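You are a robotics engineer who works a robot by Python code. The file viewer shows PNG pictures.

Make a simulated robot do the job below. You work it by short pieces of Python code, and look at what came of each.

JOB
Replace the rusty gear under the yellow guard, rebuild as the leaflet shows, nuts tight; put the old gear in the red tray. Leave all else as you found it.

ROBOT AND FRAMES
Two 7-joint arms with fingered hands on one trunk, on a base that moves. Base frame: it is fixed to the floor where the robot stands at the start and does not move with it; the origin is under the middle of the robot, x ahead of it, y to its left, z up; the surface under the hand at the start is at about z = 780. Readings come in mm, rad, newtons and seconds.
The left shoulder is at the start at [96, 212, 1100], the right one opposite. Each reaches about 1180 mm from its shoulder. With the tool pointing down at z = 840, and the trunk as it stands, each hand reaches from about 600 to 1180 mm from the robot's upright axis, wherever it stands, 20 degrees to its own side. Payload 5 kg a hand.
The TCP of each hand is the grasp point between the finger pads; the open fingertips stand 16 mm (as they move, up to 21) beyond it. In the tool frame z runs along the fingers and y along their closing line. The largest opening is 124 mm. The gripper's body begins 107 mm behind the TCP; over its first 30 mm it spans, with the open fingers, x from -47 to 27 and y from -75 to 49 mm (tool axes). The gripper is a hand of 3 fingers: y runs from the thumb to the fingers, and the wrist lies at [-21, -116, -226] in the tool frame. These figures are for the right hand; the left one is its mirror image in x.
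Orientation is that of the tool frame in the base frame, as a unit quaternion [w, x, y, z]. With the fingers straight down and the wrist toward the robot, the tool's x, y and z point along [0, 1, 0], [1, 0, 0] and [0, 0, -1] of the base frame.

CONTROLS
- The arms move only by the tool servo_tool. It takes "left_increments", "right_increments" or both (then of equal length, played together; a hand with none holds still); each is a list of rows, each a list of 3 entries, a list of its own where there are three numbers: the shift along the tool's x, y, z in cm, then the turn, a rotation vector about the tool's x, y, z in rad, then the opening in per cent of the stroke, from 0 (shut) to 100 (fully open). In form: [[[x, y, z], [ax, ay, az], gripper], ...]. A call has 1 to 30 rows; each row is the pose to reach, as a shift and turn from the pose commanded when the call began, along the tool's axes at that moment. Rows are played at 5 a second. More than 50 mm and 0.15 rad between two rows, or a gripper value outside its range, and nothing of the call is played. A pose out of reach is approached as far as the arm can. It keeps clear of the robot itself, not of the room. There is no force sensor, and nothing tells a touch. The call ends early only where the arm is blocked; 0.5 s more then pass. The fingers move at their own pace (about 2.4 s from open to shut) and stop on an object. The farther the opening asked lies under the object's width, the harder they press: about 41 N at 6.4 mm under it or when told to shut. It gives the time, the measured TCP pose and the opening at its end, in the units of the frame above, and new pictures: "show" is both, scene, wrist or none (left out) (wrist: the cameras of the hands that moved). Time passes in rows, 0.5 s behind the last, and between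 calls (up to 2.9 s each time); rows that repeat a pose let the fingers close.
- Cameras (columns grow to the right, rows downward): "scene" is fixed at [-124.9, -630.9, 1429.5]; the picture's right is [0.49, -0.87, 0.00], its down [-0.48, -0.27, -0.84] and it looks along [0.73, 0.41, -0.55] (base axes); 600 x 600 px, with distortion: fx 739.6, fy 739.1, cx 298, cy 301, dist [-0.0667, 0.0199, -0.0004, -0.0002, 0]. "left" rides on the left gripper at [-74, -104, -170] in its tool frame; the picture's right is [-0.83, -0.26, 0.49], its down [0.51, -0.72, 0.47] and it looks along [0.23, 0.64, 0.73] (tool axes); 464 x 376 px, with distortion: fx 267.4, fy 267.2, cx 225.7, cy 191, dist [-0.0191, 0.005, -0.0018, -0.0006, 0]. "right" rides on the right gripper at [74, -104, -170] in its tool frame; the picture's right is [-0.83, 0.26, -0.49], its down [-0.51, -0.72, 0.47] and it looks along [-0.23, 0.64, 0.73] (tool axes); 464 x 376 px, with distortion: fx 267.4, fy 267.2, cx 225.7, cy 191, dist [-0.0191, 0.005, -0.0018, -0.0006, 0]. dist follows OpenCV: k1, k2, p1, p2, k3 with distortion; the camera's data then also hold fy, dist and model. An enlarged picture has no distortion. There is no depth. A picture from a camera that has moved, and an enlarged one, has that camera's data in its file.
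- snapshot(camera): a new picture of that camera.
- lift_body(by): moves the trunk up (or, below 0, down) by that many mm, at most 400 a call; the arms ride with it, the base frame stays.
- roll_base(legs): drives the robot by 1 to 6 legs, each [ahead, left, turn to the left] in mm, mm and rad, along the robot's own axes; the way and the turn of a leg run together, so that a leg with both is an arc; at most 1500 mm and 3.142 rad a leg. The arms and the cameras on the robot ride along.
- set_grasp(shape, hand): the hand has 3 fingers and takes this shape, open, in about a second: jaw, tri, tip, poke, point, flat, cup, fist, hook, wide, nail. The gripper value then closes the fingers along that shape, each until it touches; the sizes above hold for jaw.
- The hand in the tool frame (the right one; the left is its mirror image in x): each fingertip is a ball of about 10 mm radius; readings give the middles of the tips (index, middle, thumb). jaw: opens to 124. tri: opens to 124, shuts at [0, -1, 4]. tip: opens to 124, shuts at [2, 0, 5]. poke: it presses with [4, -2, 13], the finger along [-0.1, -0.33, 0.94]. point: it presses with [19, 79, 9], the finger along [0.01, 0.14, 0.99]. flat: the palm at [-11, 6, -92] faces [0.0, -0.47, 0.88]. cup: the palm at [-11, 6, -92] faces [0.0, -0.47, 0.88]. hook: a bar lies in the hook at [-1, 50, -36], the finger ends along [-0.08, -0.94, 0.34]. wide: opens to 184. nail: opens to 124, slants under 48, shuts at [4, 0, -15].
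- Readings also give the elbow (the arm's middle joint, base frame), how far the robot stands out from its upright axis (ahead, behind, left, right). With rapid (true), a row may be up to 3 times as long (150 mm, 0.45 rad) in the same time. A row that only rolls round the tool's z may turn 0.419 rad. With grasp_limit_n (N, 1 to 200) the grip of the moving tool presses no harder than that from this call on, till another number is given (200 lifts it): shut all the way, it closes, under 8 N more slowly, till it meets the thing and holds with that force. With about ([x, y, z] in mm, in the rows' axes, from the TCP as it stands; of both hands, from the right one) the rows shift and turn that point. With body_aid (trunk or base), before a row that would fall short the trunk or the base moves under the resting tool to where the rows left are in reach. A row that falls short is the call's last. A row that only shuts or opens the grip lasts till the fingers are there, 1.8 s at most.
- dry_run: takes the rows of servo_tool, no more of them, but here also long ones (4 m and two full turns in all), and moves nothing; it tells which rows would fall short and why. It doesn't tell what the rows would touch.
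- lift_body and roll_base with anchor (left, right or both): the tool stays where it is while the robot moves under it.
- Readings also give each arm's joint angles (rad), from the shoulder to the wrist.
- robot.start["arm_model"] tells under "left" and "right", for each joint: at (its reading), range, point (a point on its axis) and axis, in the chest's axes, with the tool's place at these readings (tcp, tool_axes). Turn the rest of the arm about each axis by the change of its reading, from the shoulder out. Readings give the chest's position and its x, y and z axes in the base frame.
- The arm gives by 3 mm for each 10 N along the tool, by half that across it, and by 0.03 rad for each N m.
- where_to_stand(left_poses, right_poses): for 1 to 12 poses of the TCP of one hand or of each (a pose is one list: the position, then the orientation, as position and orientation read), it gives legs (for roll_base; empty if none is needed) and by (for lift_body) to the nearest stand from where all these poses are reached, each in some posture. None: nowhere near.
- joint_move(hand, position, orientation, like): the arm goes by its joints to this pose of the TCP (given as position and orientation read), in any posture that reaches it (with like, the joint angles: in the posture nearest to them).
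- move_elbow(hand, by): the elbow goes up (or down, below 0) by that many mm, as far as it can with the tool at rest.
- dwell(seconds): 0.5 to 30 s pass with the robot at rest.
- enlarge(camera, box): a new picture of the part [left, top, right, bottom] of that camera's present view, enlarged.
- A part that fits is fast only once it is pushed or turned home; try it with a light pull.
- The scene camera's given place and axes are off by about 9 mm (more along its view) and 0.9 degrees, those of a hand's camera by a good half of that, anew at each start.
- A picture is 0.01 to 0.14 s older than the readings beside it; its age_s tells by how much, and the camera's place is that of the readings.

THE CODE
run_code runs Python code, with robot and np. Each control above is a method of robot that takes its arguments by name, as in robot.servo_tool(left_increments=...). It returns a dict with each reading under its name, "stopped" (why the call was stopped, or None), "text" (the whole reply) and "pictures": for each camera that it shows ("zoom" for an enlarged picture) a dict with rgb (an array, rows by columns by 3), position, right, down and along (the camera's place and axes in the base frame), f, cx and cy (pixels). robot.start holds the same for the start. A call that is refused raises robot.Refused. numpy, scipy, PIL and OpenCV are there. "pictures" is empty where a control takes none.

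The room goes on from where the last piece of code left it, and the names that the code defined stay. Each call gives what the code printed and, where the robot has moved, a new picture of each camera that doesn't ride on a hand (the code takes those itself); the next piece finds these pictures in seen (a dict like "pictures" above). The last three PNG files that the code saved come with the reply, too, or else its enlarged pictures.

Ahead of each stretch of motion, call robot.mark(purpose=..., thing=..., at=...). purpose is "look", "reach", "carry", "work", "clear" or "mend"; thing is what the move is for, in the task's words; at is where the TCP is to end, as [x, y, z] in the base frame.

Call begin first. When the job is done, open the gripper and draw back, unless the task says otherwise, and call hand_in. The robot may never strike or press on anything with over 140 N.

Request:
begin()

```text
The code runs in /workdir/runs/start0.
clock: 0.0
left_position: [822.6, -126.5, 940.2]
left_orientation: [-0.001, 0.707, 0.707, 0.0]
left_gripper_width: 123.9
left_shape: jaw
left_fingertips: [[-8.6, 70.8, 4.2], [16.2, 70.9, 4.8], [-0.1, -71.9, 1.7]]
left_joint angles: [1.639, -0.042, -0.67, 1.606, 0.211, -1.922, 0.719]
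left_elbow: [517.0, 169.2, 875.1]
right_position: [535.9, -633.1, 965.4]
right_orientation: [0.001, 0.707, 0.707, -0.001]
right_gripper_width: 123.7
right_shape: jaw
right_fingertips: [[9.2, 71.2, 4.5], [-16.8, 70.8, 5.4], [0.7, -72.4, 2.6]]
right_joint angles: [0.593, 2.56, -0.775, 2.004, 0.429, 0.314, 1.806]
right_elbow: [133.4, -496.7, 1486.3]
trunk travel left (down, up): [-289.0, 274.0]
robot x, y, heading: [-5.2, -4.0, -0.004]
stands out: [918.0, 295.0, 287.0, 718.0]
chest position: [80.3, 0.7, 1111.7]
chest axes: [[0.8144, 0.0, -0.5803], [0.0, 1.0, 0.0], [0.5803, 0.0, 0.8144]]
at 0 s; pictures: scene
```

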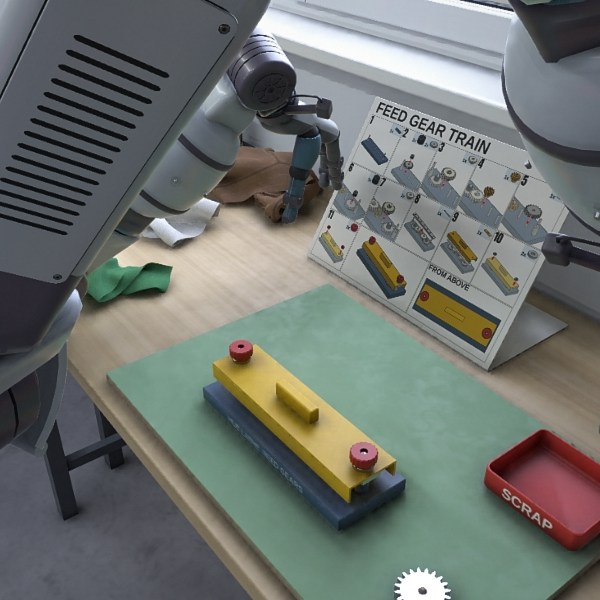

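```python
from PIL import Image
import json
print({k:(v if k not in('pictures','text') else None) for k,v in robot.start.items()})
def save(p,name):
    Image.fromarray(np.asarray(p['rgb']).astype('uint8')).save(name)
z=robot.enlarge(camera='scene',box=[300,85,580,375])
print(z['text'])
save(z['pictures']['zoom'],'z1.png')
for c in ['left','right']:
    r=robot.snapshot(camera=c)
    save(r['pictures'][c],c+'.png')
    print({k:v for k,v in r['pictures'][c].items() if k!='rgb'})
print({k:v for k,v in robot.start['pictures']['scene'].items() if k!='rgb'})
```

```text
{'stopped': None, 'text': None, 'clock': 0.0, 'left_position': [822.6, -126.5, 940.2], 'left_orientation': [-0.001, 0.707, 0.707, 0.0], 'left_gripper_width': 123.9, 'left_shape': 'jaw', 'left_fingertips': [[-8.6, 70.8, 4.2], [16.2, 70.9, 4.8], [-0.1, -71.9, 1.7]], 'left_joint angles': [1.639, -0.042, -0.67, 1.606, 0.211, -1.922, 0.719], 'left_elbow': [517.0, 169.2, 875.1], 'right_position': [535.9, -633.1, 965.4], 'right_orientation': [0.001, 0.707, 0.707, -0.001], 'right_gripper_width': 123.7, 'right_shape': 'jaw', 'right_fingertips': [[9.2, 71.2, 4.5], [-16.8, 70.8, 5.4], [0.7, -72.4, 2.6]], 'right_joint angles': [0.593, 2.56, -0.775, 2.004, 0.429, 0.314, 1.806], 'right_elbow': [133.4, -496.7, 1486.3], 'trunk travel left (down, up)': [-289.0, 274.0], 'robot x, y, heading': [-5.2, -4.0, -0.004], 'stands out': [918.0, 295.0, 287.0, 718.0], 'chest position': [80.3, 0.7, 1111.7], 'chest axes': [[0.8144, 0.0, -0.5803], [0.0, 1.0, 0.0], [0.5803, 0.0, 0.8144]], 'pictures': None, 'arm_model': {'left': {'at': [1.63886, -0.04136, -0.66968, 1.60553, 0.21084, -1.92091, 0.71873], 'range': [[-1.15192, 2.96706], [-0.40143, 2.56563], [-2.56563, 2.56563], [0.03491, 2.51327], [-2.86234, 2.86234], [-2.00713, 2.00713], [-3.00197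, 3.00197]], 'point': [[20.0, 127.9, 0.0], [20.0, 211.7, 0.0], [163.1, 205.8, 9.8], [494.0, 169.7, 60.5], [513.7, 80.0, 173.8], [479.6, -105.7, 407.4], [532.1, -105.7, 390.8]], 'axis': [[0.0, -1.0, 0.0], [-0.068, 0.0, 0.9977], [-0.9968, 0.0414, -0.068], [0.0099, -0.7834, -0.6215], [0.1134, 0.6184, -0.7776], [-0.1982, -0.7529, -0.6276], [-0.9534, -0.0005, 0.3017]], 'slides': [False, False, False, False, False, False, False], 'tcp': [704.7, -126.9, 290.8], 'tool_axes': [[-0.0006, 1.0, -0.0002], [0.8147, 0.0005, 0.5799], [0.5799, 0.0002, -0.8147]]}, 'right': {'at': [0.59341, 2.56005, -0.77528, 2.00416, 0.42953, 0.31364, 1.80572], 'range': [[-1.15192, 2.96706], [-0.40143, 2.56563], [-2.56563, 2.56563], [0.03491, 2.51327], [-2.86234, 2.86234], [-2.00713, 2.00713], [-3.00197, 3.00197]], 'point': [[20.0, -128.0, 0.0], [20.0, -211.7, 0.0], [-47.1, -290.6, 99.4], [-174.6, -495.6, 334.3], [-46.4, -564.7, 327.3], [232.5, -654.8, 261.9], [284.9, -654.8, 245.3]], 'axis': [[0.0, -1.0, 0.0], [-0.829, 0.0, -0.5593], [-0.4673, -0.5494, 0.6927], [0.3608, 0.5967, 0.7167], [0.9287, -0.3, -0.2178], [0.2926, 0.2326, 0.9275], [0.9537, 0.0, -0.3008]], 'slides': [False, False, False, False, False, False, False], 'tcp': [457.7, -633.4, 145.5], 'tool_axes': [[0.0001, 1.0, 0.0002], [0.8142, -0.0002, 0.5806], [0.5806, 0.0001, -0.8142]]}}}
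2.04 times; it has an f, cx and cy of its own
{'position': array([ 719.2, -200.5, 1110.8]), 'right': array([-0.2617, -0.8302, -0.4923]), 'down': array([-0.7218,  0.507 , -0.4712]), 'along': array([ 0.6408,  0.232 , -0.7318]), 'f': 267.4, 'cx': 225.7, 'cy': 191.0, 'fy': 267.2, 'dist': array([-0.0191,  0.005 , -0.0018, -0.0006,  0.    ]), 'model': 'radial', 'age_s': 0.042}
{'position': array([ 433.4, -559.8, 1135.8]), 'right': array([ 0.2622, -0.8301,  0.4921]), 'down': array([-0.721 , -0.5075, -0.4718]), 'along': array([ 0.6414, -0.2311, -0.7315]), 'f': 267.4, 'cx': 225.7, 'cy': 191.0, 'fy': 267.2, 'dist': array([-0.0191,  0.005 , -0.0018, -0.0006,  0.    ]), 'model': 'radial', 'age_s': 0.033}
{'position': array([-124.9, -630.9, 1429.5]), 'right': array([ 0.4944, -0.8693,  0.    ]), 'down': array([-0.4773, -0.2714, -0.8358]), 'along': array([ 0.7265,  0.4132, -0.5491]), 'f': 739.6, 'cx': 298.0, 'cy': 301.0, 'fy': 739.1, 'dist': array([-0.0667,  0.0199, -0.0004, -0.0002,  0.    ]), 'model': 'radial', 'age_s': 0.066}
at 0 s; pictures: z1.png, left.png, right.png
```

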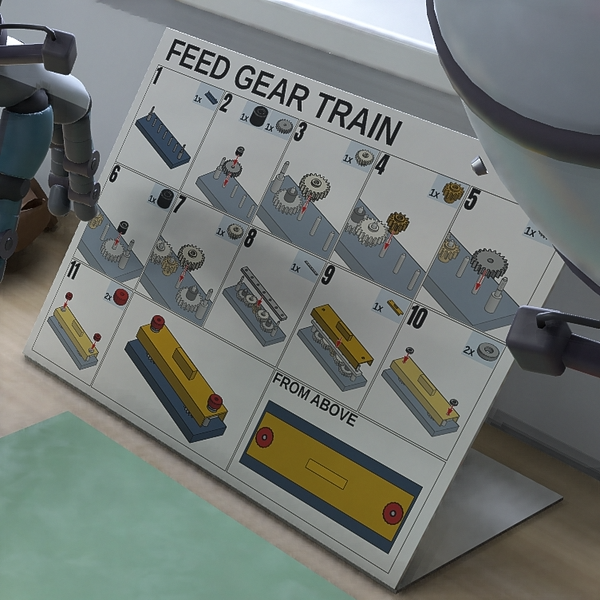

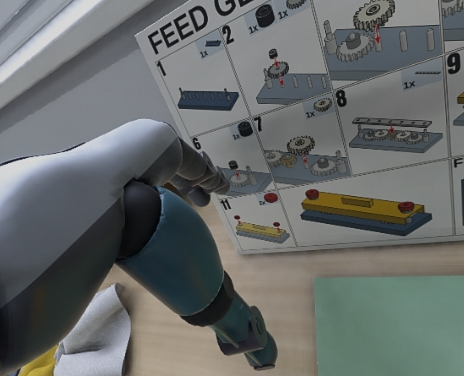

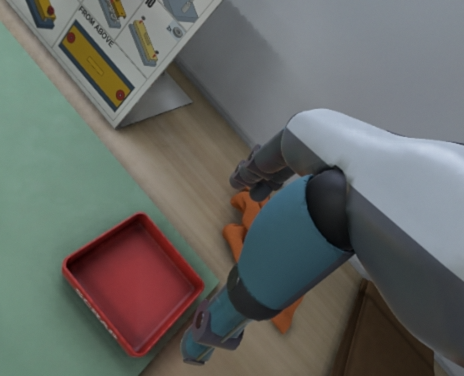

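```python
def zoom(cam,box,name):
    z=robot.enlarge(camera=cam,box=box)
    p=z['pictures']['zoom']; save(p,name); return p
zoom('scene',[355,110,465,220],'z1.png')
zoom('scene',[450,135,560,245],'z2.png')
zoom('scene',[330,170,440,280],'z3.png')
```

```text
at 0 s; pictures: z1.png, z2.png, z3.png
```

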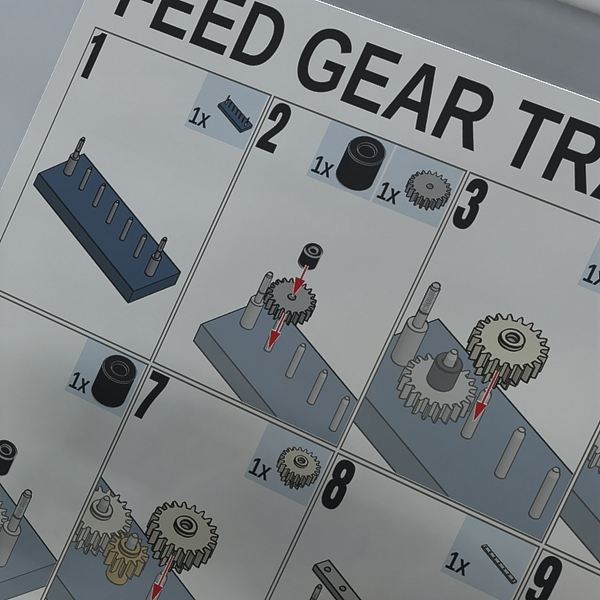

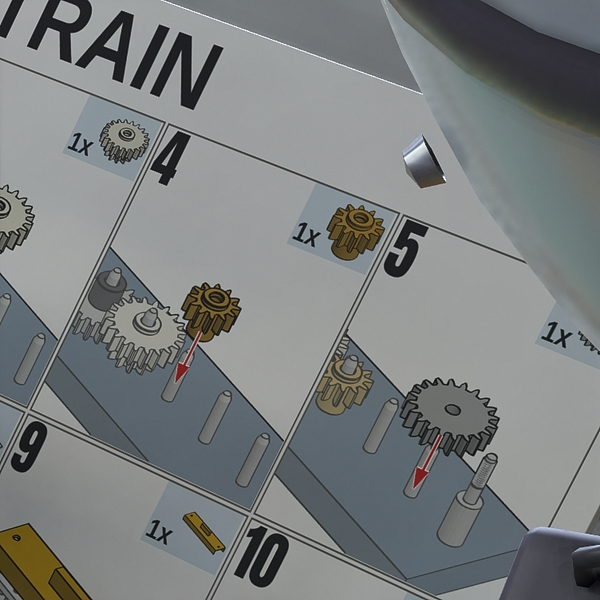

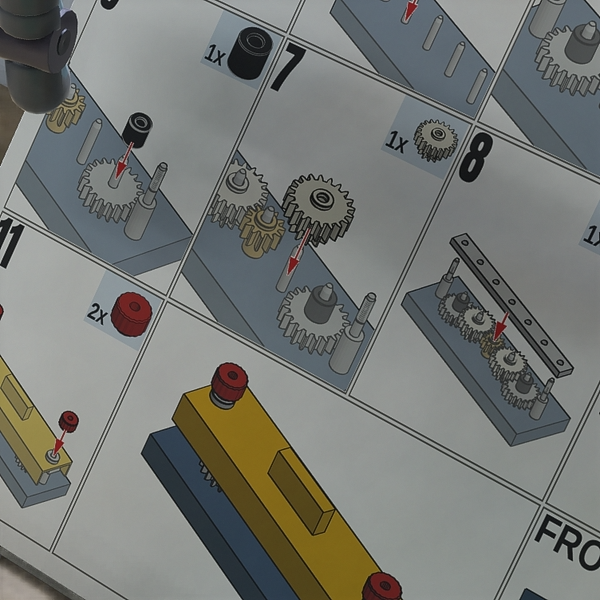

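```python
zoom('scene',[400,200,530,310],'z1.png')
zoom('left',[220,0,464,130],'z2.png')
zoom('left',[200,80,464,260],'z3.png')
```

```text
at 0 s; pictures: z1.png, z2.png, z3.png
```

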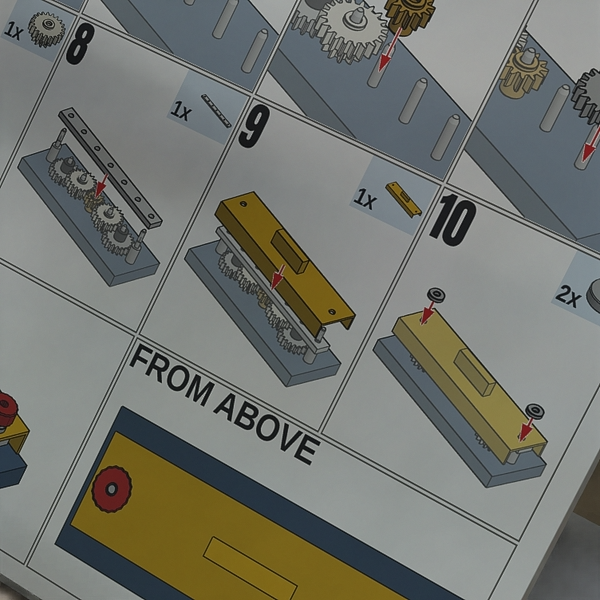

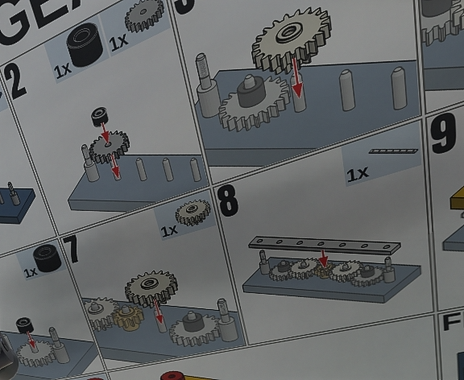

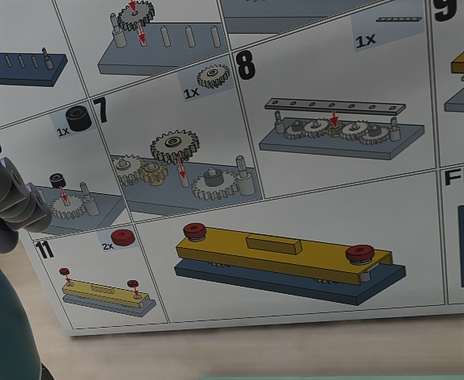

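```python
zoom('scene',[190,320,420,550],'z1.png')
zoom('scene',[320,420,420,520],'z2.png')
zoom('scene',[195,325,295,425],'z3.png')
```

```text
at 0 s; pictures: z1.png, z2.png, z3.png
```

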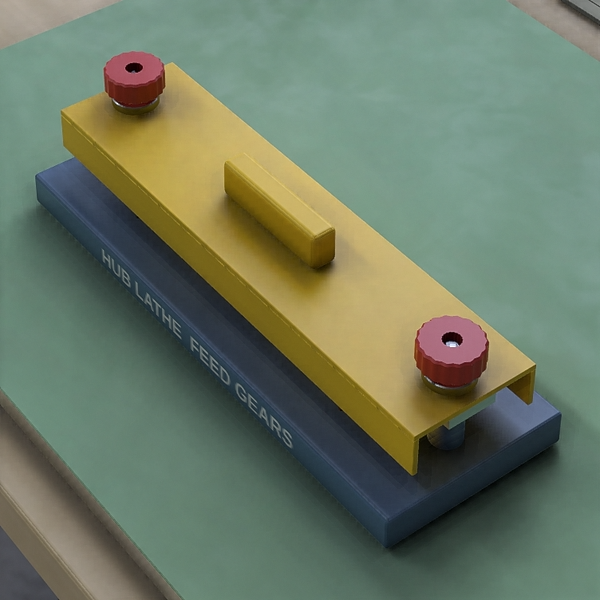

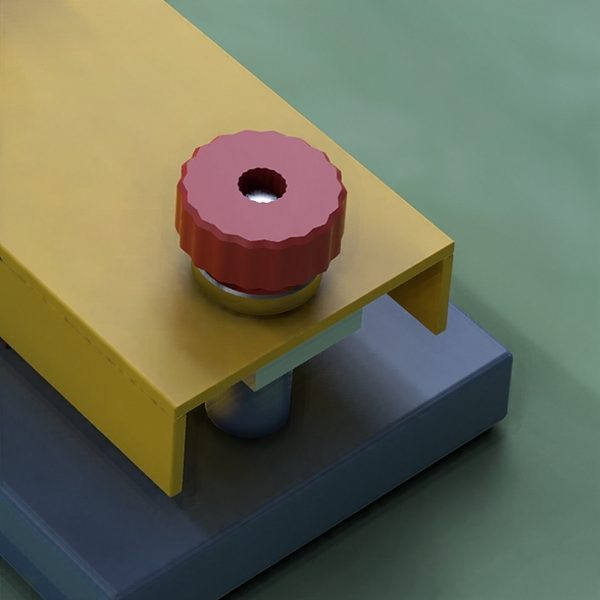

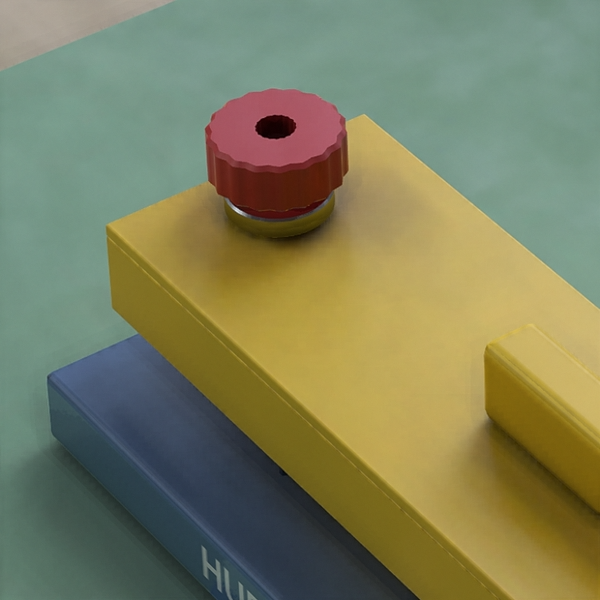

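```python
zoom('scene',[372,500,472,600],'z1.png')
zoom('scene',[430,400,600,570],'z2.png')
zoom('right',[0,140,290,376],'z3.png')
import cv2
def ray(p,u,v):
    f=p['f']; fy=p.get('fy',f)
    if 'dist' in p and p['dist'] is not None:
        K=np.array([[f,0,p['cx']],[0,fy,p['cy']],[0,0,1.]])
        x,y=cv2.undistortPoints(np.array([[[u,v]]],float),K,np.array(p['dist'],float))[0,0]
    else:
        x=(u-p['cx'])/f; y=(v-p['cy'])/fy
    d=np.array(p['right'])*x+np.array(p['down'])*y+np.array(p['along'])
    return np.array(p['position'],float),d/np.linalg.norm(d)
def onz(p,u,v,z):
    o,d=ray(p,u,v); return o+d*(z-o[2])/d[2]
def proj(p,X):
    X=np.atleast_2d(np.array(X,float))-np.array(p['position'])
    x=X@np.array(p['right']); y=X@np.array(p['down']); z=X@np.array(p['along'])
    x=x/z;y=y/z
    if 'dist' in p and p['dist'] is not None:
        k1,k2,p1,p2,k3=p['dist']; r2=x*x+y*y; s=1+k1*r2+k2*r2*r2+k3*r2**3
        x,y=x*s+2*p1*x*y+p2*(r2+2*x*x),y*s+p1*(r2+2*y*y)+2*p2*x*y
    return np.stack([p['cx']+p['f']*x,p['cy']+p.get('fy',p['f'])*y],1)
def tri(obs):
    A=np.zeros((3,3));b=np.zeros(3)
    for p,u,v in obs:
        o,d=ray(p,u,v);M=np.eye(3)-np.outer(d,d);A+=M;b+=M@o
    X=np.linalg.solve(A,b)
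    return X,[float(np.linalg.norm(np.cross(X-ray(p,u,v)[0],ray(p,u,v)[1]))) for p,u,v in obs]
S0=robot.start['pictures']['scene']
L0=robot.snapshot(camera='left')['pictures']['left']
R0=robot.snapshot(camera='right')['pictures']['right']
for n,(u,v,z) in dict(matFL=(331,284,782),matNL=(107,375,782),baseNR=(339,531,782),baseFR=(404,491,782),baseNL=(204,399,782),gear=(422,591,790),nutL=(241,346,860),nutR=(364,451,860),leafL=(308,257,780),leafR=(488,371,780),tray1=(544,430,810),tray2=(487,466,810),tray3=(577,536,810)).items():
    print(n,onz(S0,u,v,z).round(1))
print(tri([(S0,331,284),(L0,315,277)]))
print(tri([(S0,488,371),(R0,116,128)]))
print(tri([(S0,308,257),(L0,240,254)]))
```

```text
matFL [ 803.3 -165.8  782. ]
matNL [437.6  -5.6 782. ]
baseNR [ 357.8 -407.7  782. ]
baseFR [ 445.7 -446.7  782. ]
baseNL [ 463.7 -152.4  782. ]
gear [ 325.7 -516.4  790. ]
nutL [ 500.9 -190.8  860. ]
nutR [ 408.4 -409.2  860. ]
leafL [865.7 -87.7 780. ]
leafR [ 710.6 -462.6  780. ]
tray1 [ 594.2 -565.6  810. ]
tray2 [ 502.4 -523.2  810. ]
tray3 [ 451.2 -636.8  810. ]
(array([ 821.19306557, -159.95366232,  770.55719287]), [2.8590311336368623, 2.8590311336368863])
(array([ 788.82990147, -445.24430321,  719.76328536]), [1.7330264924666323, 1.7330264924666023])
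(array([903.91238397, -71.31198997, 755.75061972]), [3.993096262567467, 3.9930962625675974])
at 0 s; pictures: z1.png, z2.png, z3.png
```

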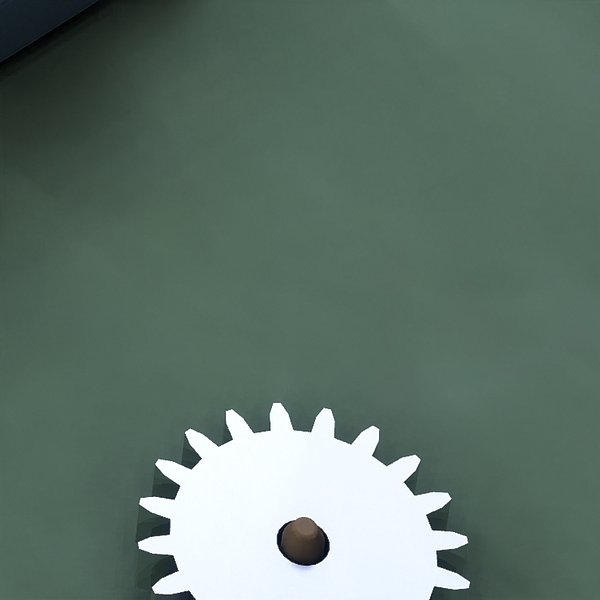

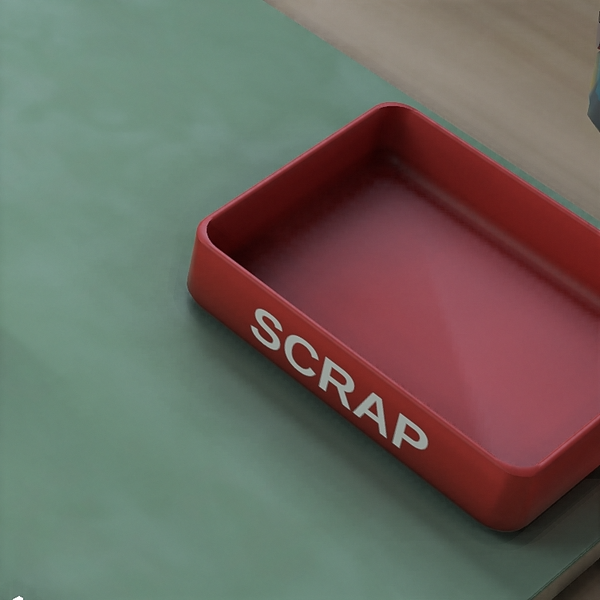

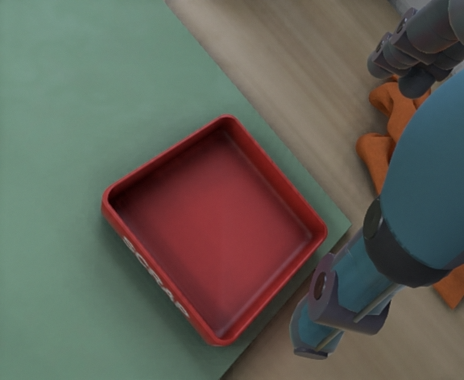

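```python
import pickle, time
from scipy.spatial.transform import Rotation as Rot
from scipy.optimize import least_squares
REF={}
for i in range(6):
    for j in range(6):
        REF[(i,j)]=robot.enlarge(camera='scene',box=[100*i,100*j,100*i+100,100*j+100])['pictures']['zoom']
print({k:v for k,v in REF[(3,4)].items() if k!='rgb'})
LZ={}
for i in range(3):
    for j in range(3):
        LZ[(i,j)]=robot.enlarge(camera='left',box=[154*i,125*j,154*i+155,125*j+126])['pictures']['zoom']
RZ={}
for i in range(3):
    for j in range(3):
        RZ[(i,j)]=robot.enlarge(camera='right',box=[154*i,125*j,154*i+155,125*j+126])['pictures']['zoom']
AM=robot.start['arm_model']
def fk(hand,q,full=False):
    m=AM[hand]; R=np.eye(3); t=np.zeros(3); pts=[];axs=[]
    for i in range(7):
        a=np.array(m['axis'][i]);a=a/np.linalg.norm(a); p=np.array(m['point'][i])
        pts.append(R@p+t); axs.append(R@a)
        Ri=Rot.from_rotvec(a*(q[i]-m['at'][i])).as_matrix()
        t=R@(p-Ri@p)+t; R=R@Ri
    P=R@np.array(m['tcp'])+t; T=R@np.array(m['tool_axes']).T
    return (P,T,np.array(pts),np.array(axs)) if full else (P,T)
C0=np.array(robot.start['chest position']); CA0=np.array(robot.start['chest axes']).T
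for h in ['left','right']:
    P,T=fk(h,robot.start[h+'_joint angles']); print(C0+CA0@P,(CA0@T).round(3))
    P,T,pts,axs=fk(h,robot.start[h+'_joint angles'],True); print((pts@CA0.T+C0).round(0))
def Rdown(psi):
    c,s=np.cos(psi),np.sin(psi)
    y=np.array([c,s,0]);z=np.array([0,0,-1.]);x=np.cross(y,z)
    return np.stack([x,y,z],1)
def quat(R):
    q=Rot.from_matrix(R).as_quat(); return [float(q[3]),float(q[0]),float(q[1]),float(q[2])]
def q2R(q): return Rot.from_quat([q[1],q[2],q[3],q[0]]).as_matrix()
print(Rdown(0),quat(Rdown(0)))
D=np.radians
for nm,kw in dict(a=dict(left_poses=[[500,-191,860]+quat(Rdown(D(a))) for a in(-90,-45,0,45)],right_poses=[[408,-409,860]+quat(Rdown(D(a))) for a in(-60,0,45,90)]),
                  b=dict(right_poses=[[408,-409,860]+quat(Rdown(D(a))) for a in(-90,-60,0,45,90)]+[[500,-191,860]+quat(Rdown(D(a))) for a in(-60,0,45,90)]+[[325,-516,800]+quat(Rdown(D(-23)))])).items():
    try: print(robot.where_to_stand(**kw)['text'])
    except Exception as e: print(e)
save(S0,'s.png')
```

```text
{'position': array([-124.9, -630.9, 1429.5]), 'right': array([ 0.4944, -0.8693,  0.    ]), 'down': array([-0.4773, -0.2714, -0.8358]), 'along': array([ 0.7265,  0.4132, -0.5491]), 'f': 4385.5, 'cx': -10.3, 'cy': -588.4, 'age_s': 0.066}
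[ 822.45059408 -126.64834888  939.77035936] [[-0.     1.    -0.001]
 [ 1.     0.     0.   ]
 [ 0.    -0.001 -1.   ]]
[[  97.  129. 1100.]
 [  97.  212. 1100.]
 [ 219.  206. 1025.]
 [ 518.  170.  874.]
 [ 599.   80.  955.]
 [ 707. -105. 1165.]
 [ 740. -105. 1121.]]
[ 537.5267063  -632.60502082  964.48399377] [[-0.  1. -0.]
 [ 1.  0.  0.]
 [ 0. -0. -1.]]
[[  97. -127. 1100.]
 [  97. -211. 1100.]
 [ 100. -290. 1220.]
 [ 132. -495. 1485.]
 [ 233. -564. 1405.]
 [ 422. -654. 1190.]
 [ 455. -654. 1146.]]
[[-0.  1.  0.]
 [ 1.  0.  0.]
 [ 0.  0. -1.]] [0.0, 0.7071067811865475, 0.7071067811865475, 0.0]
legs: []
by: 200.0
legs: []
by: 200.0
at 0 s; pictures: scene, s.png
```

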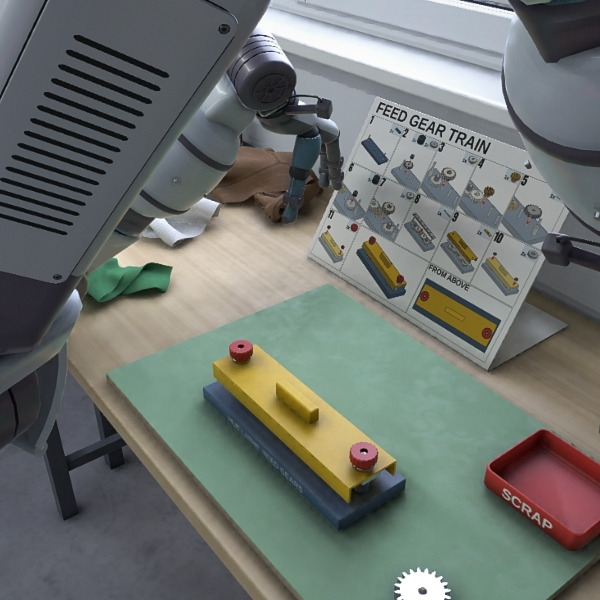

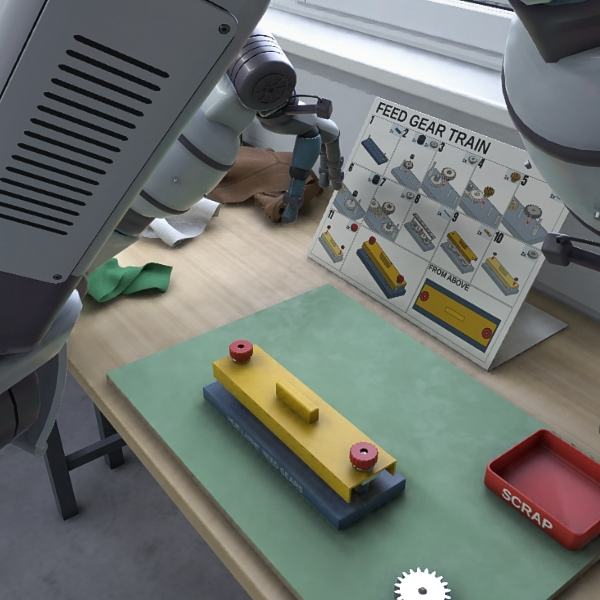

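```python
def rodr(a,th):
    K=np.array([[0,-a[2],a[1]],[a[2],0,-a[0]],[-a[1],a[0],0]]); return np.eye(3)+np.sin(th)*K+(1-np.cos(th))*K@K
MOD={h:dict(ax=np.array([np.array(a)/np.linalg.norm(a) for a in AM[h]['axis']]),pt=np.array(AM[h]['point']),at=np.array(AM[h]['at']),rng=np.array(AM[h]['range']),tcp=np.array(AM[h]['tcp']),T=np.array(AM[h]['tool_axes']).T) for h in AM}
def fk(hand,q,full=False):
    m=MOD[hand]; R=np.eye(3); t=np.zeros(3); pts=[];axs=[]
    for i in range(7):
        a=m['ax'][i]; p=m['pt'][i]
        pts.append(R@p+t); axs.append(R@a)
        Ri=rodr(a,q[i]-m['at'][i])
        t=R@(p-Ri@p)+t; R=R@Ri
    P=R@m['tcp']+t; T=R@m['T']
    return (P,T,np.array(pts),np.array(axs)) if full else (P,T)
def ik(hand,P,T,q0,C,CA,it=40,null=0.3):
    m=MOD[hand]; Pc=CA.T@(np.array(P)-C); Tc=CA.T@T; q=np.array(q0,float); lo,hi=m['rng'].T
    for k in range(it):
        p,t,pts,axs=fk(hand,q,True)
        E=Tc@t.T; w=cv2.Rodrigues(E)[0].ravel()
        e=np.r_[(Pc-p)/300,w]
        J=np.r_[np.cross(axs,p-pts).T/300,axs.T]
        Ji=J.T@np.linalg.inv(J@J.T+1e-4*np.eye(6))
        g=np.exp(-(q-lo)/0.25)-np.exp(-(hi-q)/0.25)
        dq=Ji@e+(np.eye(7)-Ji@J)@g*(null if k<it-4 else 0)
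        n=np.abs(dq).max()
        if n>0.4: dq*=0.4/n
        q=np.clip(q+dq,lo,hi)
    p,t,pts,axs=fk(hand,q,True)
    err=np.linalg.norm(Pc-p)+300*np.linalg.norm(cv2.Rodrigues(Tc@t.T)[0])
    return q,err,float(np.minimum(q-lo,hi-q).min()),C+CA@pts[3]
def chest(x,y,hd,z,pitch,cx):
    Rz=Rot.from_euler('z',hd).as_matrix()
    return np.array([x,y,0])+Rz@np.array([cx,0,z]), Rz@Rot.from_euler('y',pitch).as_matrix()
def sweep(hand,P,C,CA,q0,psi0):
    q,e,mg,el=ik(hand,P,Rdown(D(psi0)),q0,C,CA,it=80)
    if e>2: return None
    out={psi0:(q,mg,el)}
    for sg in(1,-1):
        qq=q
        for k in range(1,19):
            a=psi0+sg*15*k
            qq,e,mg,el=ik(hand,P,Rdown(D(a)),qq,C,CA,it=14)
            if e>2 or mg<0.03: break
            out[a]=(qq,mg,el)
    return out
t=time.time()
for st in [(0,0,0,1112,.62,80),(0,0,0,1312,.2,30),(0,0,0,1380,0,0),(-250,0,-.4,1112,.62,80),(-250,0,-.4,1312,.2,30),(-150,0,0,1312,.2,30)]:
    C,CA=chest(*st); print(st)
    for h,P,ps in [('left',[500,-191,860],-45),('left',[408,-409,860],-60),('right',[408,-409,860],0),('right',[500,-191,860],15)]:
        o=sweep(h,P,C,CA,robot.start[h+'_joint angles'],ps)
        if o is None: print('  ',h,P,None); continue
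        ks=sorted(o); print('  ',h,P,ks[0],ks[-1],'elb',o[ks[0]][2].round(),o[ps][2].round(),o[ks[-1]][2].round(),o[ps][0].round(2))
print(time.time()-t)
```

```text
(0, 0, 0, 1112, 0.62, 80)
   left [500, -191, 860] -270 45 elb [ 549.  109. 1222.] [ 560.  330. 1071.] [ 535.  122. 1273.] [ 2.13  0.32 -1.55  2.27  0.92 -1.36  1.21]
   left [408, -409, 860] -180 -15 elb [ 532.   13. 1073.] [ 562.  100. 1073.] [ 530.   15. 1158.] [ 2.13 -0.16 -1.57  1.95  0.95 -1.3   1.13]
   right [408, -409, 860] None
   right [500, -191, 860] None
(0, 0, 0, 1312, 0.2, 30)
   left [500, -191, 860] -255 60 elb [ 513.   96. 1267.] [ 409.  343. 1019.] [ 517.  118. 1256.] [ 1.08  0.35 -1.41  2.05  0.49 -1.31  0.81]
   left [408, -409, 860] -165 0 elb [ 459.   36. 1130.] [ 438.  137. 1037.] [ 412.   37. 1047.] [ 1.16 -0.08 -1.57  1.76  0.53 -1.25  0.79]
   right [408, -409, 860] -90 270 elb [ 161. -662. 1184.] [  55. -689. 1356.] [ 335. -581. 1418.] [ 0.47  1.73 -1.05  2.42  0.2  -0.71  1.5 ]
   right [500, -191, 860] -15 165 elb [ 419. -509. 1382.] [ 373. -554. 1399.] [ 444. -473. 1389.] [-1.    2.31  0.44  2.38  0.19 -0.87  1.94]
(0, 0, 0, 1380, 0, 0)
   left [500, -191, 860] -255 15 elb [ 472.   89. 1279.] [ 344.  339. 1050.] [311. 228. 999.] [ 0.76  0.34 -1.36  1.91  0.42 -1.19  0.69]
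   left [408, -409, 860] -165 15 elb [ 405.   19. 1168.] [ 375.  145. 1064.] [ 286.   21. 1029.] [ 0.84 -0.07 -1.55  1.63  0.46 -1.14  0.66]
   right [408, -409, 860] -105 225 elb [ 168. -636. 1210.] [  47. -690. 1348.] [ 261. -622. 1319.] [ 0.38  1.56 -1.2   2.26  0.16 -0.71  1.45]
   right [500, -191, 860] -45 240 elb [ 113. -438.  968.] [ 109. -581. 1087.] [ 440. -438. 1327.] [ 0.21  0.93 -0.73  2.21  0.38 -1.13  0.75]
(-250, 0, -0.4, 1112, 0.62, 80)
   left [500, -191, 860] -240 90 elb [ 388.  100. 1195.] [352. 328. 976.] [ 364.   81. 1268.] [ 1.78  0.81 -1.09  1.97  0.98 -1.33  0.67]
   left [408, -409, 860] -225 75 elb [ 326.  -94. 1154.] [389. 136. 997.] [ 302. -102. 1235.] [ 1.94  0.42 -1.29  1.77  0.98 -1.27  0.67]
   right [408, -409, 860] -60 105 elb [  25. -617. 1201.] [ -65. -666. 1202.] [  33. -622. 1146.] [-0.61  2.32  1.11  1.96  1.18 -0.83  0.93]
   right [500, -191, 860] None
(-250, 0, -0.4, 1312, 0.2, 30)
   left [500, -191, 860] -225 90 elb [ 338.   59. 1241.] [ 249.  305. 1033.] [ 345.   75. 1266.] [ 0.96  0.64 -0.91  1.72  0.69 -1.15  0.46]
   left [408, -409, 860] -180 90 elb [ 258.  -89. 1185.] [ 286.  137. 1059.] [ 237. -132. 1225.] [ 1.18  0.33 -1.2   1.52  0.73 -1.08  0.46]
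   right [408, -409, 860] None
   right [500, -191, 860] None
(-150, 0, 0, 1312, 0.2, 30)
   left [500, -191, 860] -225 90 elb [ 352.   72. 1230.] [ 286.  322. 1046.] [ 359.   83. 1259.] [ 1.16  0.3  -1.3   1.72  0.67 -1.14  0.57]
   left [408, -409, 860] -150 15 elb [ 309.   15. 1154.] [ 318.  142. 1085.] [ 294.   24. 1109.] [ 1.28 -0.07 -1.51  1.48  0.74 -1.05  0.56]
   right [408, -409, 860] -105 270 elb [ 233. -544. 1400.] [  63. -655. 1391.] [ 230. -541. 1418.] [-0.71  1.94  0.19  2.15  0.37 -0.61  1.63]
   right [500, -191, 860] -30 105 elb [ 299. -467. 1384.] [ 256. -519. 1402.] [ 286. -485. 1387.] [-1.03  2.4   0.57  2.04  0.45 -0.63  1.75]
3.8756911754608154
at 0 s; pictures: none, as the robot has not moved
```

```python
print('leg',onz(S0,66,518,0).round(), onz(S0,115,465,0).round(),'edge',onz(S0,67,360,780).round(),onz(S0,250,600,780).round())
print('leaf top',tri([(S0,375,96),(L0,134,37)]))
for st in [(0,0,-.45,1312,.2,30),(0,0,-.6,1312,.2,30),(-90,40,-.45,1312,.2,30),(0,0,-.45,1380,0,0),(0,0,-.45,1262,.35,50)]:
    C,CA=chest(*st); print(st)
    for h,P,ps in [('left',[500,-191,860],-60),('left',[408,-409,860],-60),('left',[420,-380,810],-60),('left',[325,-516,800],-60),('left',[523,-601,800],-60),('left',[640,-330,790],-60)]:
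        o=sweep(h,P,C,CA,robot.start[h+'_joint angles'],ps)
        if o is None: print('  ',h,P,None); continue
        ks=sorted(o); good=[k for k in ks if o[k][1]>0.3]
        print('  ',P,ks[0],ks[-1],'good',good[:1],good[-1:],'elb',o[ps][2].round(),'minz',round(min(o[k][2][2] for k in ks)),o[ps][0].round(2))
poses=[[500,-191,860]+quat(Rdown(D(a))) for a in(-160,-90,20)]+[[408,-409,860]+quat(Rdown(D(a))) for a in(-160,-90,20)]+[[325,-516,800]+quat(Rdown(D(-60))),[523,-601,800]+quat(Rdown(D(-60))),[455,-300,830]+quat(Rdown(D(-23)))]
print(robot.where_to_stand(left_poses=poses)['text'])
```

```text
leg [642. 460.  -0.] [840. 475.   0.] edge [436.  70. 780.] [ 239. -369.  780.]
leaf top (array([ 978.17863278, -149.58272498, 1046.24939574]), [0.7952569063843213, 0.7952569063844975])
(0, 0, -0.45, 1312, 0.2, 30)
   [500, -191, 860] -285 0 good [-255] [-75] elb [ 463.  357. 1010.] minz 973 [ 0.76  0.77 -1.    2.24  0.54 -1.25  0.61]
   [408, -409, 860] -285 30 good [-225] [-30] elb [ 525.  113. 1032.] minz 1028 [ 1.12  0.32 -1.41  1.98  0.45 -1.36  0.97]
   [420, -380, 810] -285 -15 good [-240] [-30] elb [488. 158. 981.] minz 955 [ 0.96  0.37 -1.33  1.97  0.36 -1.31  0.85]
   [325, -516, 800] -225 30 good [-165] [-30] elb [ 464.   -0. 1000.] minz 990 [ 1.07  0.05 -1.5   1.71  0.33 -1.33  1.04]
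   [523, -601, 800] -135 15 good [-120] [-45] elb [ 492.  -49. 1072.] minz 1068 [ 1.24 -0.01 -1.44  1.22  0.61 -1.    0.75]
   [640, -330, 790] -240 30 good [-195] [0] elb [501. 212. 999.] minz 968 [ 0.94  0.49 -1.06  1.67  0.62 -1.06  0.41]
(0, 0, -0.6, 1312, 0.2, 30)
   [500, -191, 860] -285 -15 good [-255] [-90] elb [ 483.  358. 1023.] minz 969 [ 0.6   0.89 -0.83  2.31  0.52 -1.24  0.67]
   [408, -409, 860] -285 30 good [-255] [-45] elb [ 545.  104. 1025.] minz 1021 [ 1.06  0.46 -1.33  2.05  0.42 -1.4   1.  ]
   [420, -380, 810] -285 -15 good [-255] [-30] elb [507. 152. 976.] minz 944 [ 0.88  0.5  -1.22  2.04  0.32 -1.34  0.89]
   [325, -516, 800] -285 45 good [-210] [-45] elb [487. -12. 994.] minz 987 [ 1.04  0.19 -1.43  1.79  0.3  -1.37  1.08]
   [523, -601, 800] -150 45 good [-150] [0] elb [ 515.  -49. 1050.] minz 1047 [ 1.18  0.15 -1.32  1.33  0.54 -1.07  0.78]
   [640, -330, 790] -255 15 good [-210] [-15] elb [516. 215. 994.] minz 951 [ 0.83  0.63 -0.92  1.76  0.6  -1.08  0.45]
(-90, 40, -0.45, 1312, 0.2, 30)
   [500, -191, 860] -255 60 good [-240] [-15] elb [ 401.  354. 1019.] minz 997 [ 0.87  0.7  -0.98  2.02  0.66 -1.19  0.48]
   [408, -409, 860] -255 60 good [-210] [-30] elb [ 442.  137. 1046.] minz 1043 [ 1.16  0.3  -1.33  1.76  0.55 -1.24  0.81]
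   [420, -380, 810] -255 60 good [-210] [-15] elb [ 416.  172. 1005.] minz 990 [ 1.03  0.34 -1.27  1.76  0.48 -1.19  0.72]
   [325, -516, 800] -180 30 good [-150] [-30] elb [ 393.   25. 1032.] minz 1026 [ 1.15  0.04 -1.46  1.52  0.44 -1.18  0.93]
   [523, -601, 800] -90 -15 good [] [] elb [ 387.  -66. 1111.] minz 1111 [ 1.33 -0.14 -1.44  0.83  0.82 -0.82  0.51]
   [640, -330, 790] -150 90 good [-150] [15] elb [ 435.  192. 1027.] minz 1010 [ 1.07  0.39 -1.07  1.37  0.76 -0.96  0.25]
(0, 0, -0.45, 1380, 0, 0)
   [500, -191, 860] -270 60 good [-255] [-15] elb [ 416.  360. 1057.] minz 909 [ 0.5   0.72 -1.    2.08  0.49 -1.12  0.54]
   [408, -409, 860] -270 0 good [-210] [-30] elb [ 464.  134. 1060.] minz 1035 [ 0.8   0.31 -1.36  1.83  0.37 -1.24  0.86]
   [420, -380, 810] -270 15 good [-225] [-15] elb [ 438.  170. 1030.] minz 960 [ 0.69  0.35 -1.31  1.8   0.31 -1.16  0.79]
   [325, -516, 800] -195 15 good [-150] [-30] elb [ 410.   20. 1043.] minz 1022 [ 0.78  0.04 -1.48  1.55  0.27 -1.19  0.97]
   [523, -601, 800] -120 0 good [-90] [-60] elb [ 436.  -61. 1126.] minz 1121 [ 1.   -0.09 -1.45  0.98  0.61 -0.84  0.66]
   [640, -330, 790] -180 60 good [-180] [15] elb [ 467.  201. 1060.] minz 1020 [ 0.74  0.44 -1.11  1.47  0.63 -0.91  0.35]
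(0, 0, -0.45, 1262, 0.35, 50)
   [500, -191, 860] -285 30 good [-255] [-105] elb [508. 351. 994.] minz 984 [ 1.03  0.81 -1.05  2.34  0.61 -1.32  0.7 ]
   [408, -409, 860] -285 30 good [-240] [-45] elb [ 576.   91. 1039.] minz 1039 [ 1.43  0.33 -1.49  2.07  0.55 -1.41  1.09]
   [420, -380, 810] -285 30 good [-240] [-45] elb [536. 140. 966.] minz 962 [ 1.22  0.39 -1.38  2.07  0.43 -1.39  0.95]
   [325, -516, 800] -240 30 good [-180] [-45] elb [508. -24. 989.] minz 988 [ 1.33  0.05 -1.55  1.81  0.41 -1.41  1.13]
   [523, -601, 800] -150 15 good [-120] [-30] elb [ 528.  -49. 1040.] minz 1040 [ 1.45  0.02 -1.44  1.35  0.63 -1.09  0.81]
   [640, -330, 790] -255 60 good [-195] [-15] elb [531. 215. 963.] minz 948 [ 1.13  0.53 -1.06  1.79  0.65 -1.15  0.47]
legs: [[0.0, -75.0, 0.0]]
by: 0.0
at 0 s; pictures: scene
```

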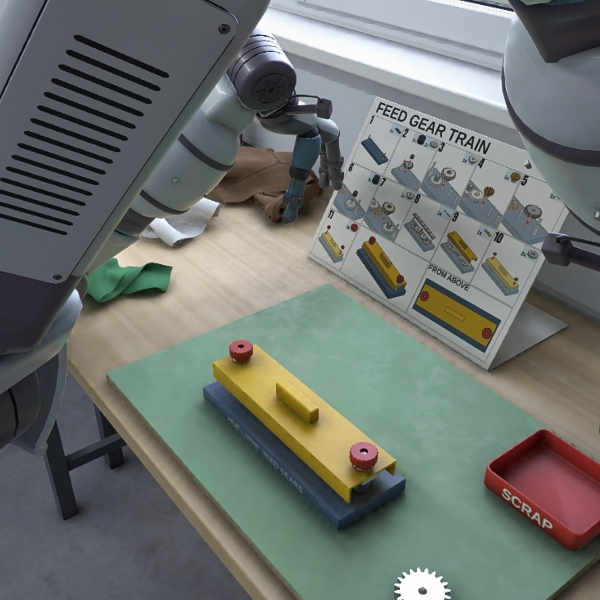

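```python
zoom('right',[260,170,464,376],'z1.png')
zoom('right',[150,0,464,260],'z2.png')
for st in [(-50,0,-.5,1352,.1,15),(-50,-30,-.5,1352,.1,15)]:
    C,CA=chest(*st); print(st)
    for h,P,ps in [('left',[500,-191,860],-60),('left',[408,-409,860],-60),('left',[420,-380,810],-60),('left',[325,-516,800],-60),('left',[523,-601,800],-60),('left',[640,-330,790],-60)]:
        o=sweep(h,P,C,CA,robot.start[h+'_joint angles'],ps)
        if o is None: print('  ',h,P,None); continue
        ks=sorted(o); good=[k for k in ks if o[k][1]>0.3]
        print('  ',P,ks[0],ks[-1],'good',good[:1],good[-1:],'elb',o[ps][2].round(),'minz',round(min(o[k][2][2] for k in ks)),o[ps][0].round(2))
```

```text
(-50, 0, -0.5, 1352, 0.1, 15)
   [500, -191, 860] -270 0 good [-240] [-15] elb [ 399.  357. 1043.] minz 977 [ 0.59  0.78 -0.89  2.09  0.58 -1.14  0.49]
   [408, -409, 860] -270 45 good [-225] [-30] elb [ 451.  135. 1045.] minz 1031 [ 0.92  0.38 -1.29  1.86  0.44 -1.25  0.82]
   [420, -380, 810] -270 0 good [-240] [-15] elb [ 423.  171. 1013.] minz 967 [ 0.8   0.42 -1.22  1.84  0.38 -1.18  0.74]
   [325, -516, 800] -225 15 good [-165] [-15] elb [ 407.   21. 1030.] minz 1014 [ 0.93  0.13 -1.43  1.61  0.33 -1.21  0.95]
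   [523, -601, 800] -120 15 good [-105] [-30] elb [ 427.  -58. 1106.] minz 1103 [ 1.12  0.   -1.39  1.03  0.65 -0.87  0.62]
   [640, -330, 790] -195 45 good [-180] [15] elb [ 447.  196. 1040.] minz 1005 [ 0.84  0.49 -1.02  1.48  0.69 -0.94  0.29]
(-50, -30, -0.5, 1352, 0.1, 15)
   [500, -191, 860] -270 0 good [-240] [-15] elb [ 386.  355. 1048.] minz 973 [ 0.52  0.83 -0.83  2.13  0.6  -1.12  0.46]
   [408, -409, 860] -270 0 good [-240] [-30] elb [ 447.  136. 1039.] minz 1021 [ 0.88  0.44 -1.26  1.92  0.43 -1.26  0.8 ]
   [420, -380, 810] -270 0 good [-240] [-15] elb [ 417.  172. 1008.] minz 951 [ 0.75  0.48 -1.19  1.9   0.37 -1.19  0.72]
   [325, -516, 800] -270 0 good [-180] [-30] elb [ 408.   21. 1019.] minz 997 [ 0.89  0.18 -1.41  1.69  0.3  -1.23  0.93]
   [523, -601, 800] -135 30 good [-120] [-15] elb [ 437.  -54. 1092.] minz 1087 [ 1.09  0.07 -1.36  1.14  0.61 -0.91  0.63]
   [640, -330, 790] -225 45 good [-180] [15] elb [ 441.  194. 1037.] minz 993 [ 0.8   0.54 -0.98  1.53  0.69 -0.95  0.27]
at 0 s; pictures: z1.png, z2.png
```

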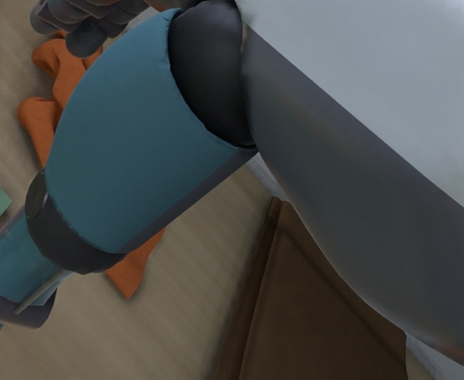

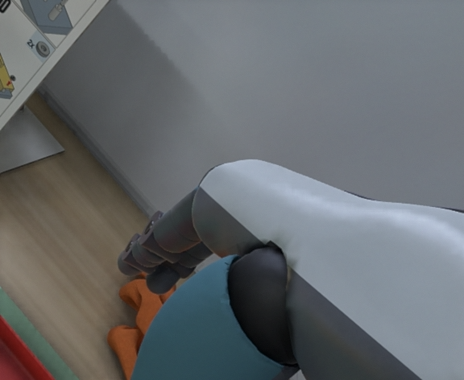

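```python
STATE={k:v for k,v in robot.start.items() if k not in('pictures','text')}
def upd(r,show=False):
    for k,v in r.items():
        if k not in('pictures','text'): STATE[k]=v
    if r.get('stopped'): print('STOPPED',r['stopped'])
    if show: print(r['text'])
    return r
robot.mark(purpose='reach',thing='right red nut (take a stand at the bench)',at=[408,-409,860])
r=upd(robot.lift_body(by=240),True)
RR1=robot.snapshot(camera='right')['pictures']['right']; L1=robot.snapshot(camera='left')['pictures']['left']
save(RR1,'right.png'); save(L1,'left.png')
```

```text
clock: 3.5
left_position: [825.5, -128.4, 1177.9]
left_orientation: [-0.001, 0.707, 0.707, -0.001]
left_gripper_width: 123.9
left_shape: jaw
left_fingertips: [[-8.6, 70.8, 4.2], [16.2, 70.9, 4.8], [-0.1, -71.9, 1.7]]
left_joint angles: [1.269, -0.166, -0.501, 1.41, 0.04, -1.808, 0.532]
left_elbow: [446.6, 116.7, 1124.0]
right_position: [538.6, -633.5, 1204.0]
right_orientation: [-0.002, 0.708, 0.707, 0.001]
right_gripper_width: 123.7
right_shape: jaw
right_fingertips: [[9.2, 71.2, 4.5], [-16.8, 70.8, 5.4], [0.7, -72.4, 2.6]]
right_joint angles: [0.08, 2.559, -0.663, 1.895, 0.508, 0.328, 1.815]
right_elbow: [127.2, -492.7, 1721.3]
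trunk travel left (down, up): [-529.0, 34.0]
robot x, y, heading: [-5.0, -4.0, -0.004]
stands out: [920.0, 260.0, 287.0, 719.0]
chest position: [15.9, -0.2, 1348.7]
chest axes: [[0.9667, 0.0003, -0.2559], [-0.0002, 1.0, 0.0002], [0.2559, -0.0001, 0.9667]]
at 4 s; pictures: scene, right.png, left.png
```

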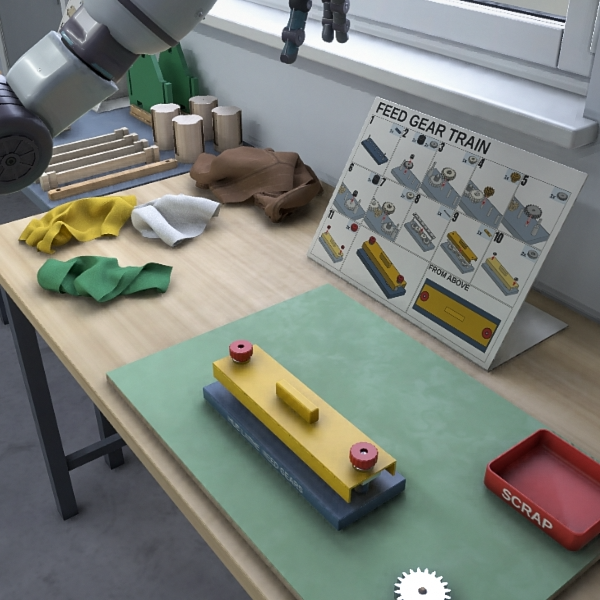

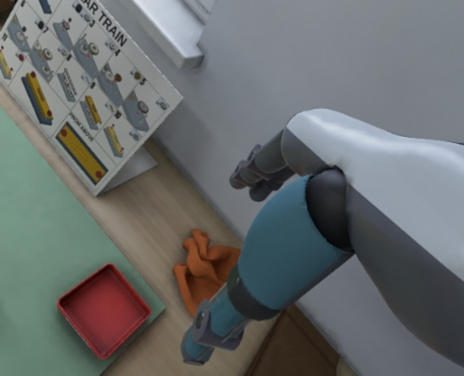

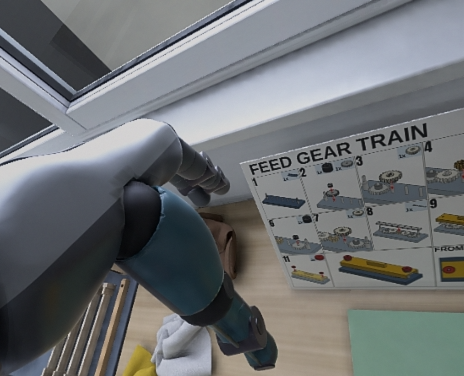

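```python
def tiles(cam,boxes):
    return [robot.enlarge(camera=cam,box=list(map(int,b)))['pictures']['zoom'] for b in boxes]
def mosaic(cam,n=3):
    # undistorted high-res mosaic of the whole view, as one pinhole picture
    W,H=(600,600) if cam=='scene' else (464,376)
    ps=[]
    for i in range(n):
        for j in range(n):
            b=[max(0,W*i/n-4),max(0,H*j/n-4),min(W,W*(i+1)/n+4),min(H,H*(j+1)/n+4)]
            ps+=tiles(cam,[b])
    f0,cx0,cy0=(739.6,298,301) if cam=='scene' else (267.4,225.7,191)
    f=f0*n; cx=cx0*n; cy=cy0*n
    out=np.zeros((H*n,W*n,3),np.uint8)
    for p in ps:
        s=f/p['f']; M=np.array([[s,0,cx-s*p['cx']],[0,s,cy-s*p['cy']]])
        im=cv2.warpAffine(np.asarray(p['rgb']).astype('uint8'),M,(W*n,H*n),flags=cv2.INTER_CUBIC,borderMode=cv2.BORDER_REPLICATE)
        m=cv2.warpAffine(np.ones(np.asarray(p['rgb']).shape[:2],'uint8'),M,(W*n,H*n),flags=cv2.INTER_NEAREST)>0
        out[m]=im[m]
    q={k:ps[0][k] for k in('position','right','down','along')}; q.update(rgb=out,f=f,cx=cx,cy=cy,cam=cam,state=dict(STATE))
    return q
VIEWS={}
VIEWS['S1']=mosaic('scene',6)
VIEWS['L1']=mosaic('left',4)
VIEWS['R1']=mosaic('right',4)
Z_tips1=zoom('scene',[265,0,365,100],'z1.png'); ST1=dict(STATE)
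r=upd(robot.roll_base(legs=[[-50,-15,-0.5]]),True)
VIEWS['L2']=mosaic('left',4)
save(VIEWS['L2'],'left.png')
save(robot.snapshot(camera='right')['pictures']['right'],'right.png')
```

```text
clock: 6.0
left_position: [612.9, -505.7, 1179.8]
left_orientation: [0.0, 0.859, 0.511, 0.0]
left_gripper_width: 123.9
left_shape: jaw
left_fingertips: [[-8.6, 70.8, 4.2], [16.2, 70.9, 4.8], [-0.1, -71.9, 1.7]]
left_joint angles: [1.269, -0.166, -0.503, 1.412, 0.038, -1.808, 0.532]
left_elbow: [397.7, -114.6, 1123.4]
right_position: [120.3, -815.1, 1204.9]
right_orientation: [0.0, 0.859, 0.512, 0.001]
right_gripper_width: 123.6
right_shape: jaw
right_fingertips: [[9.2, 71.2, 4.5], [-15.5, 71.7, 4.8], [0.7, -72.4, 2.6]]
right_joint angles: [0.08, 2.559, -0.661, 1.897, 0.508, 0.326, 1.815]
right_elbow: [-175.4, -498.3, 1720.5]
trunk travel left (down, up): [-528.0, 36.0]
robot x, y, heading: [-49.0, -2.2, -0.497]
stands out: [918.0, 260.0, 288.0, 718.0]
chest position: [-38.4, -8.9, 1350.1]
chest axes: [[0.8507, -0.4598, -0.2548], [0.4754, 0.8798, -0.0001], [0.2242, -0.1211, 0.967]]
at 6 s; pictures: scene, z1.png, left.png, right.png
```

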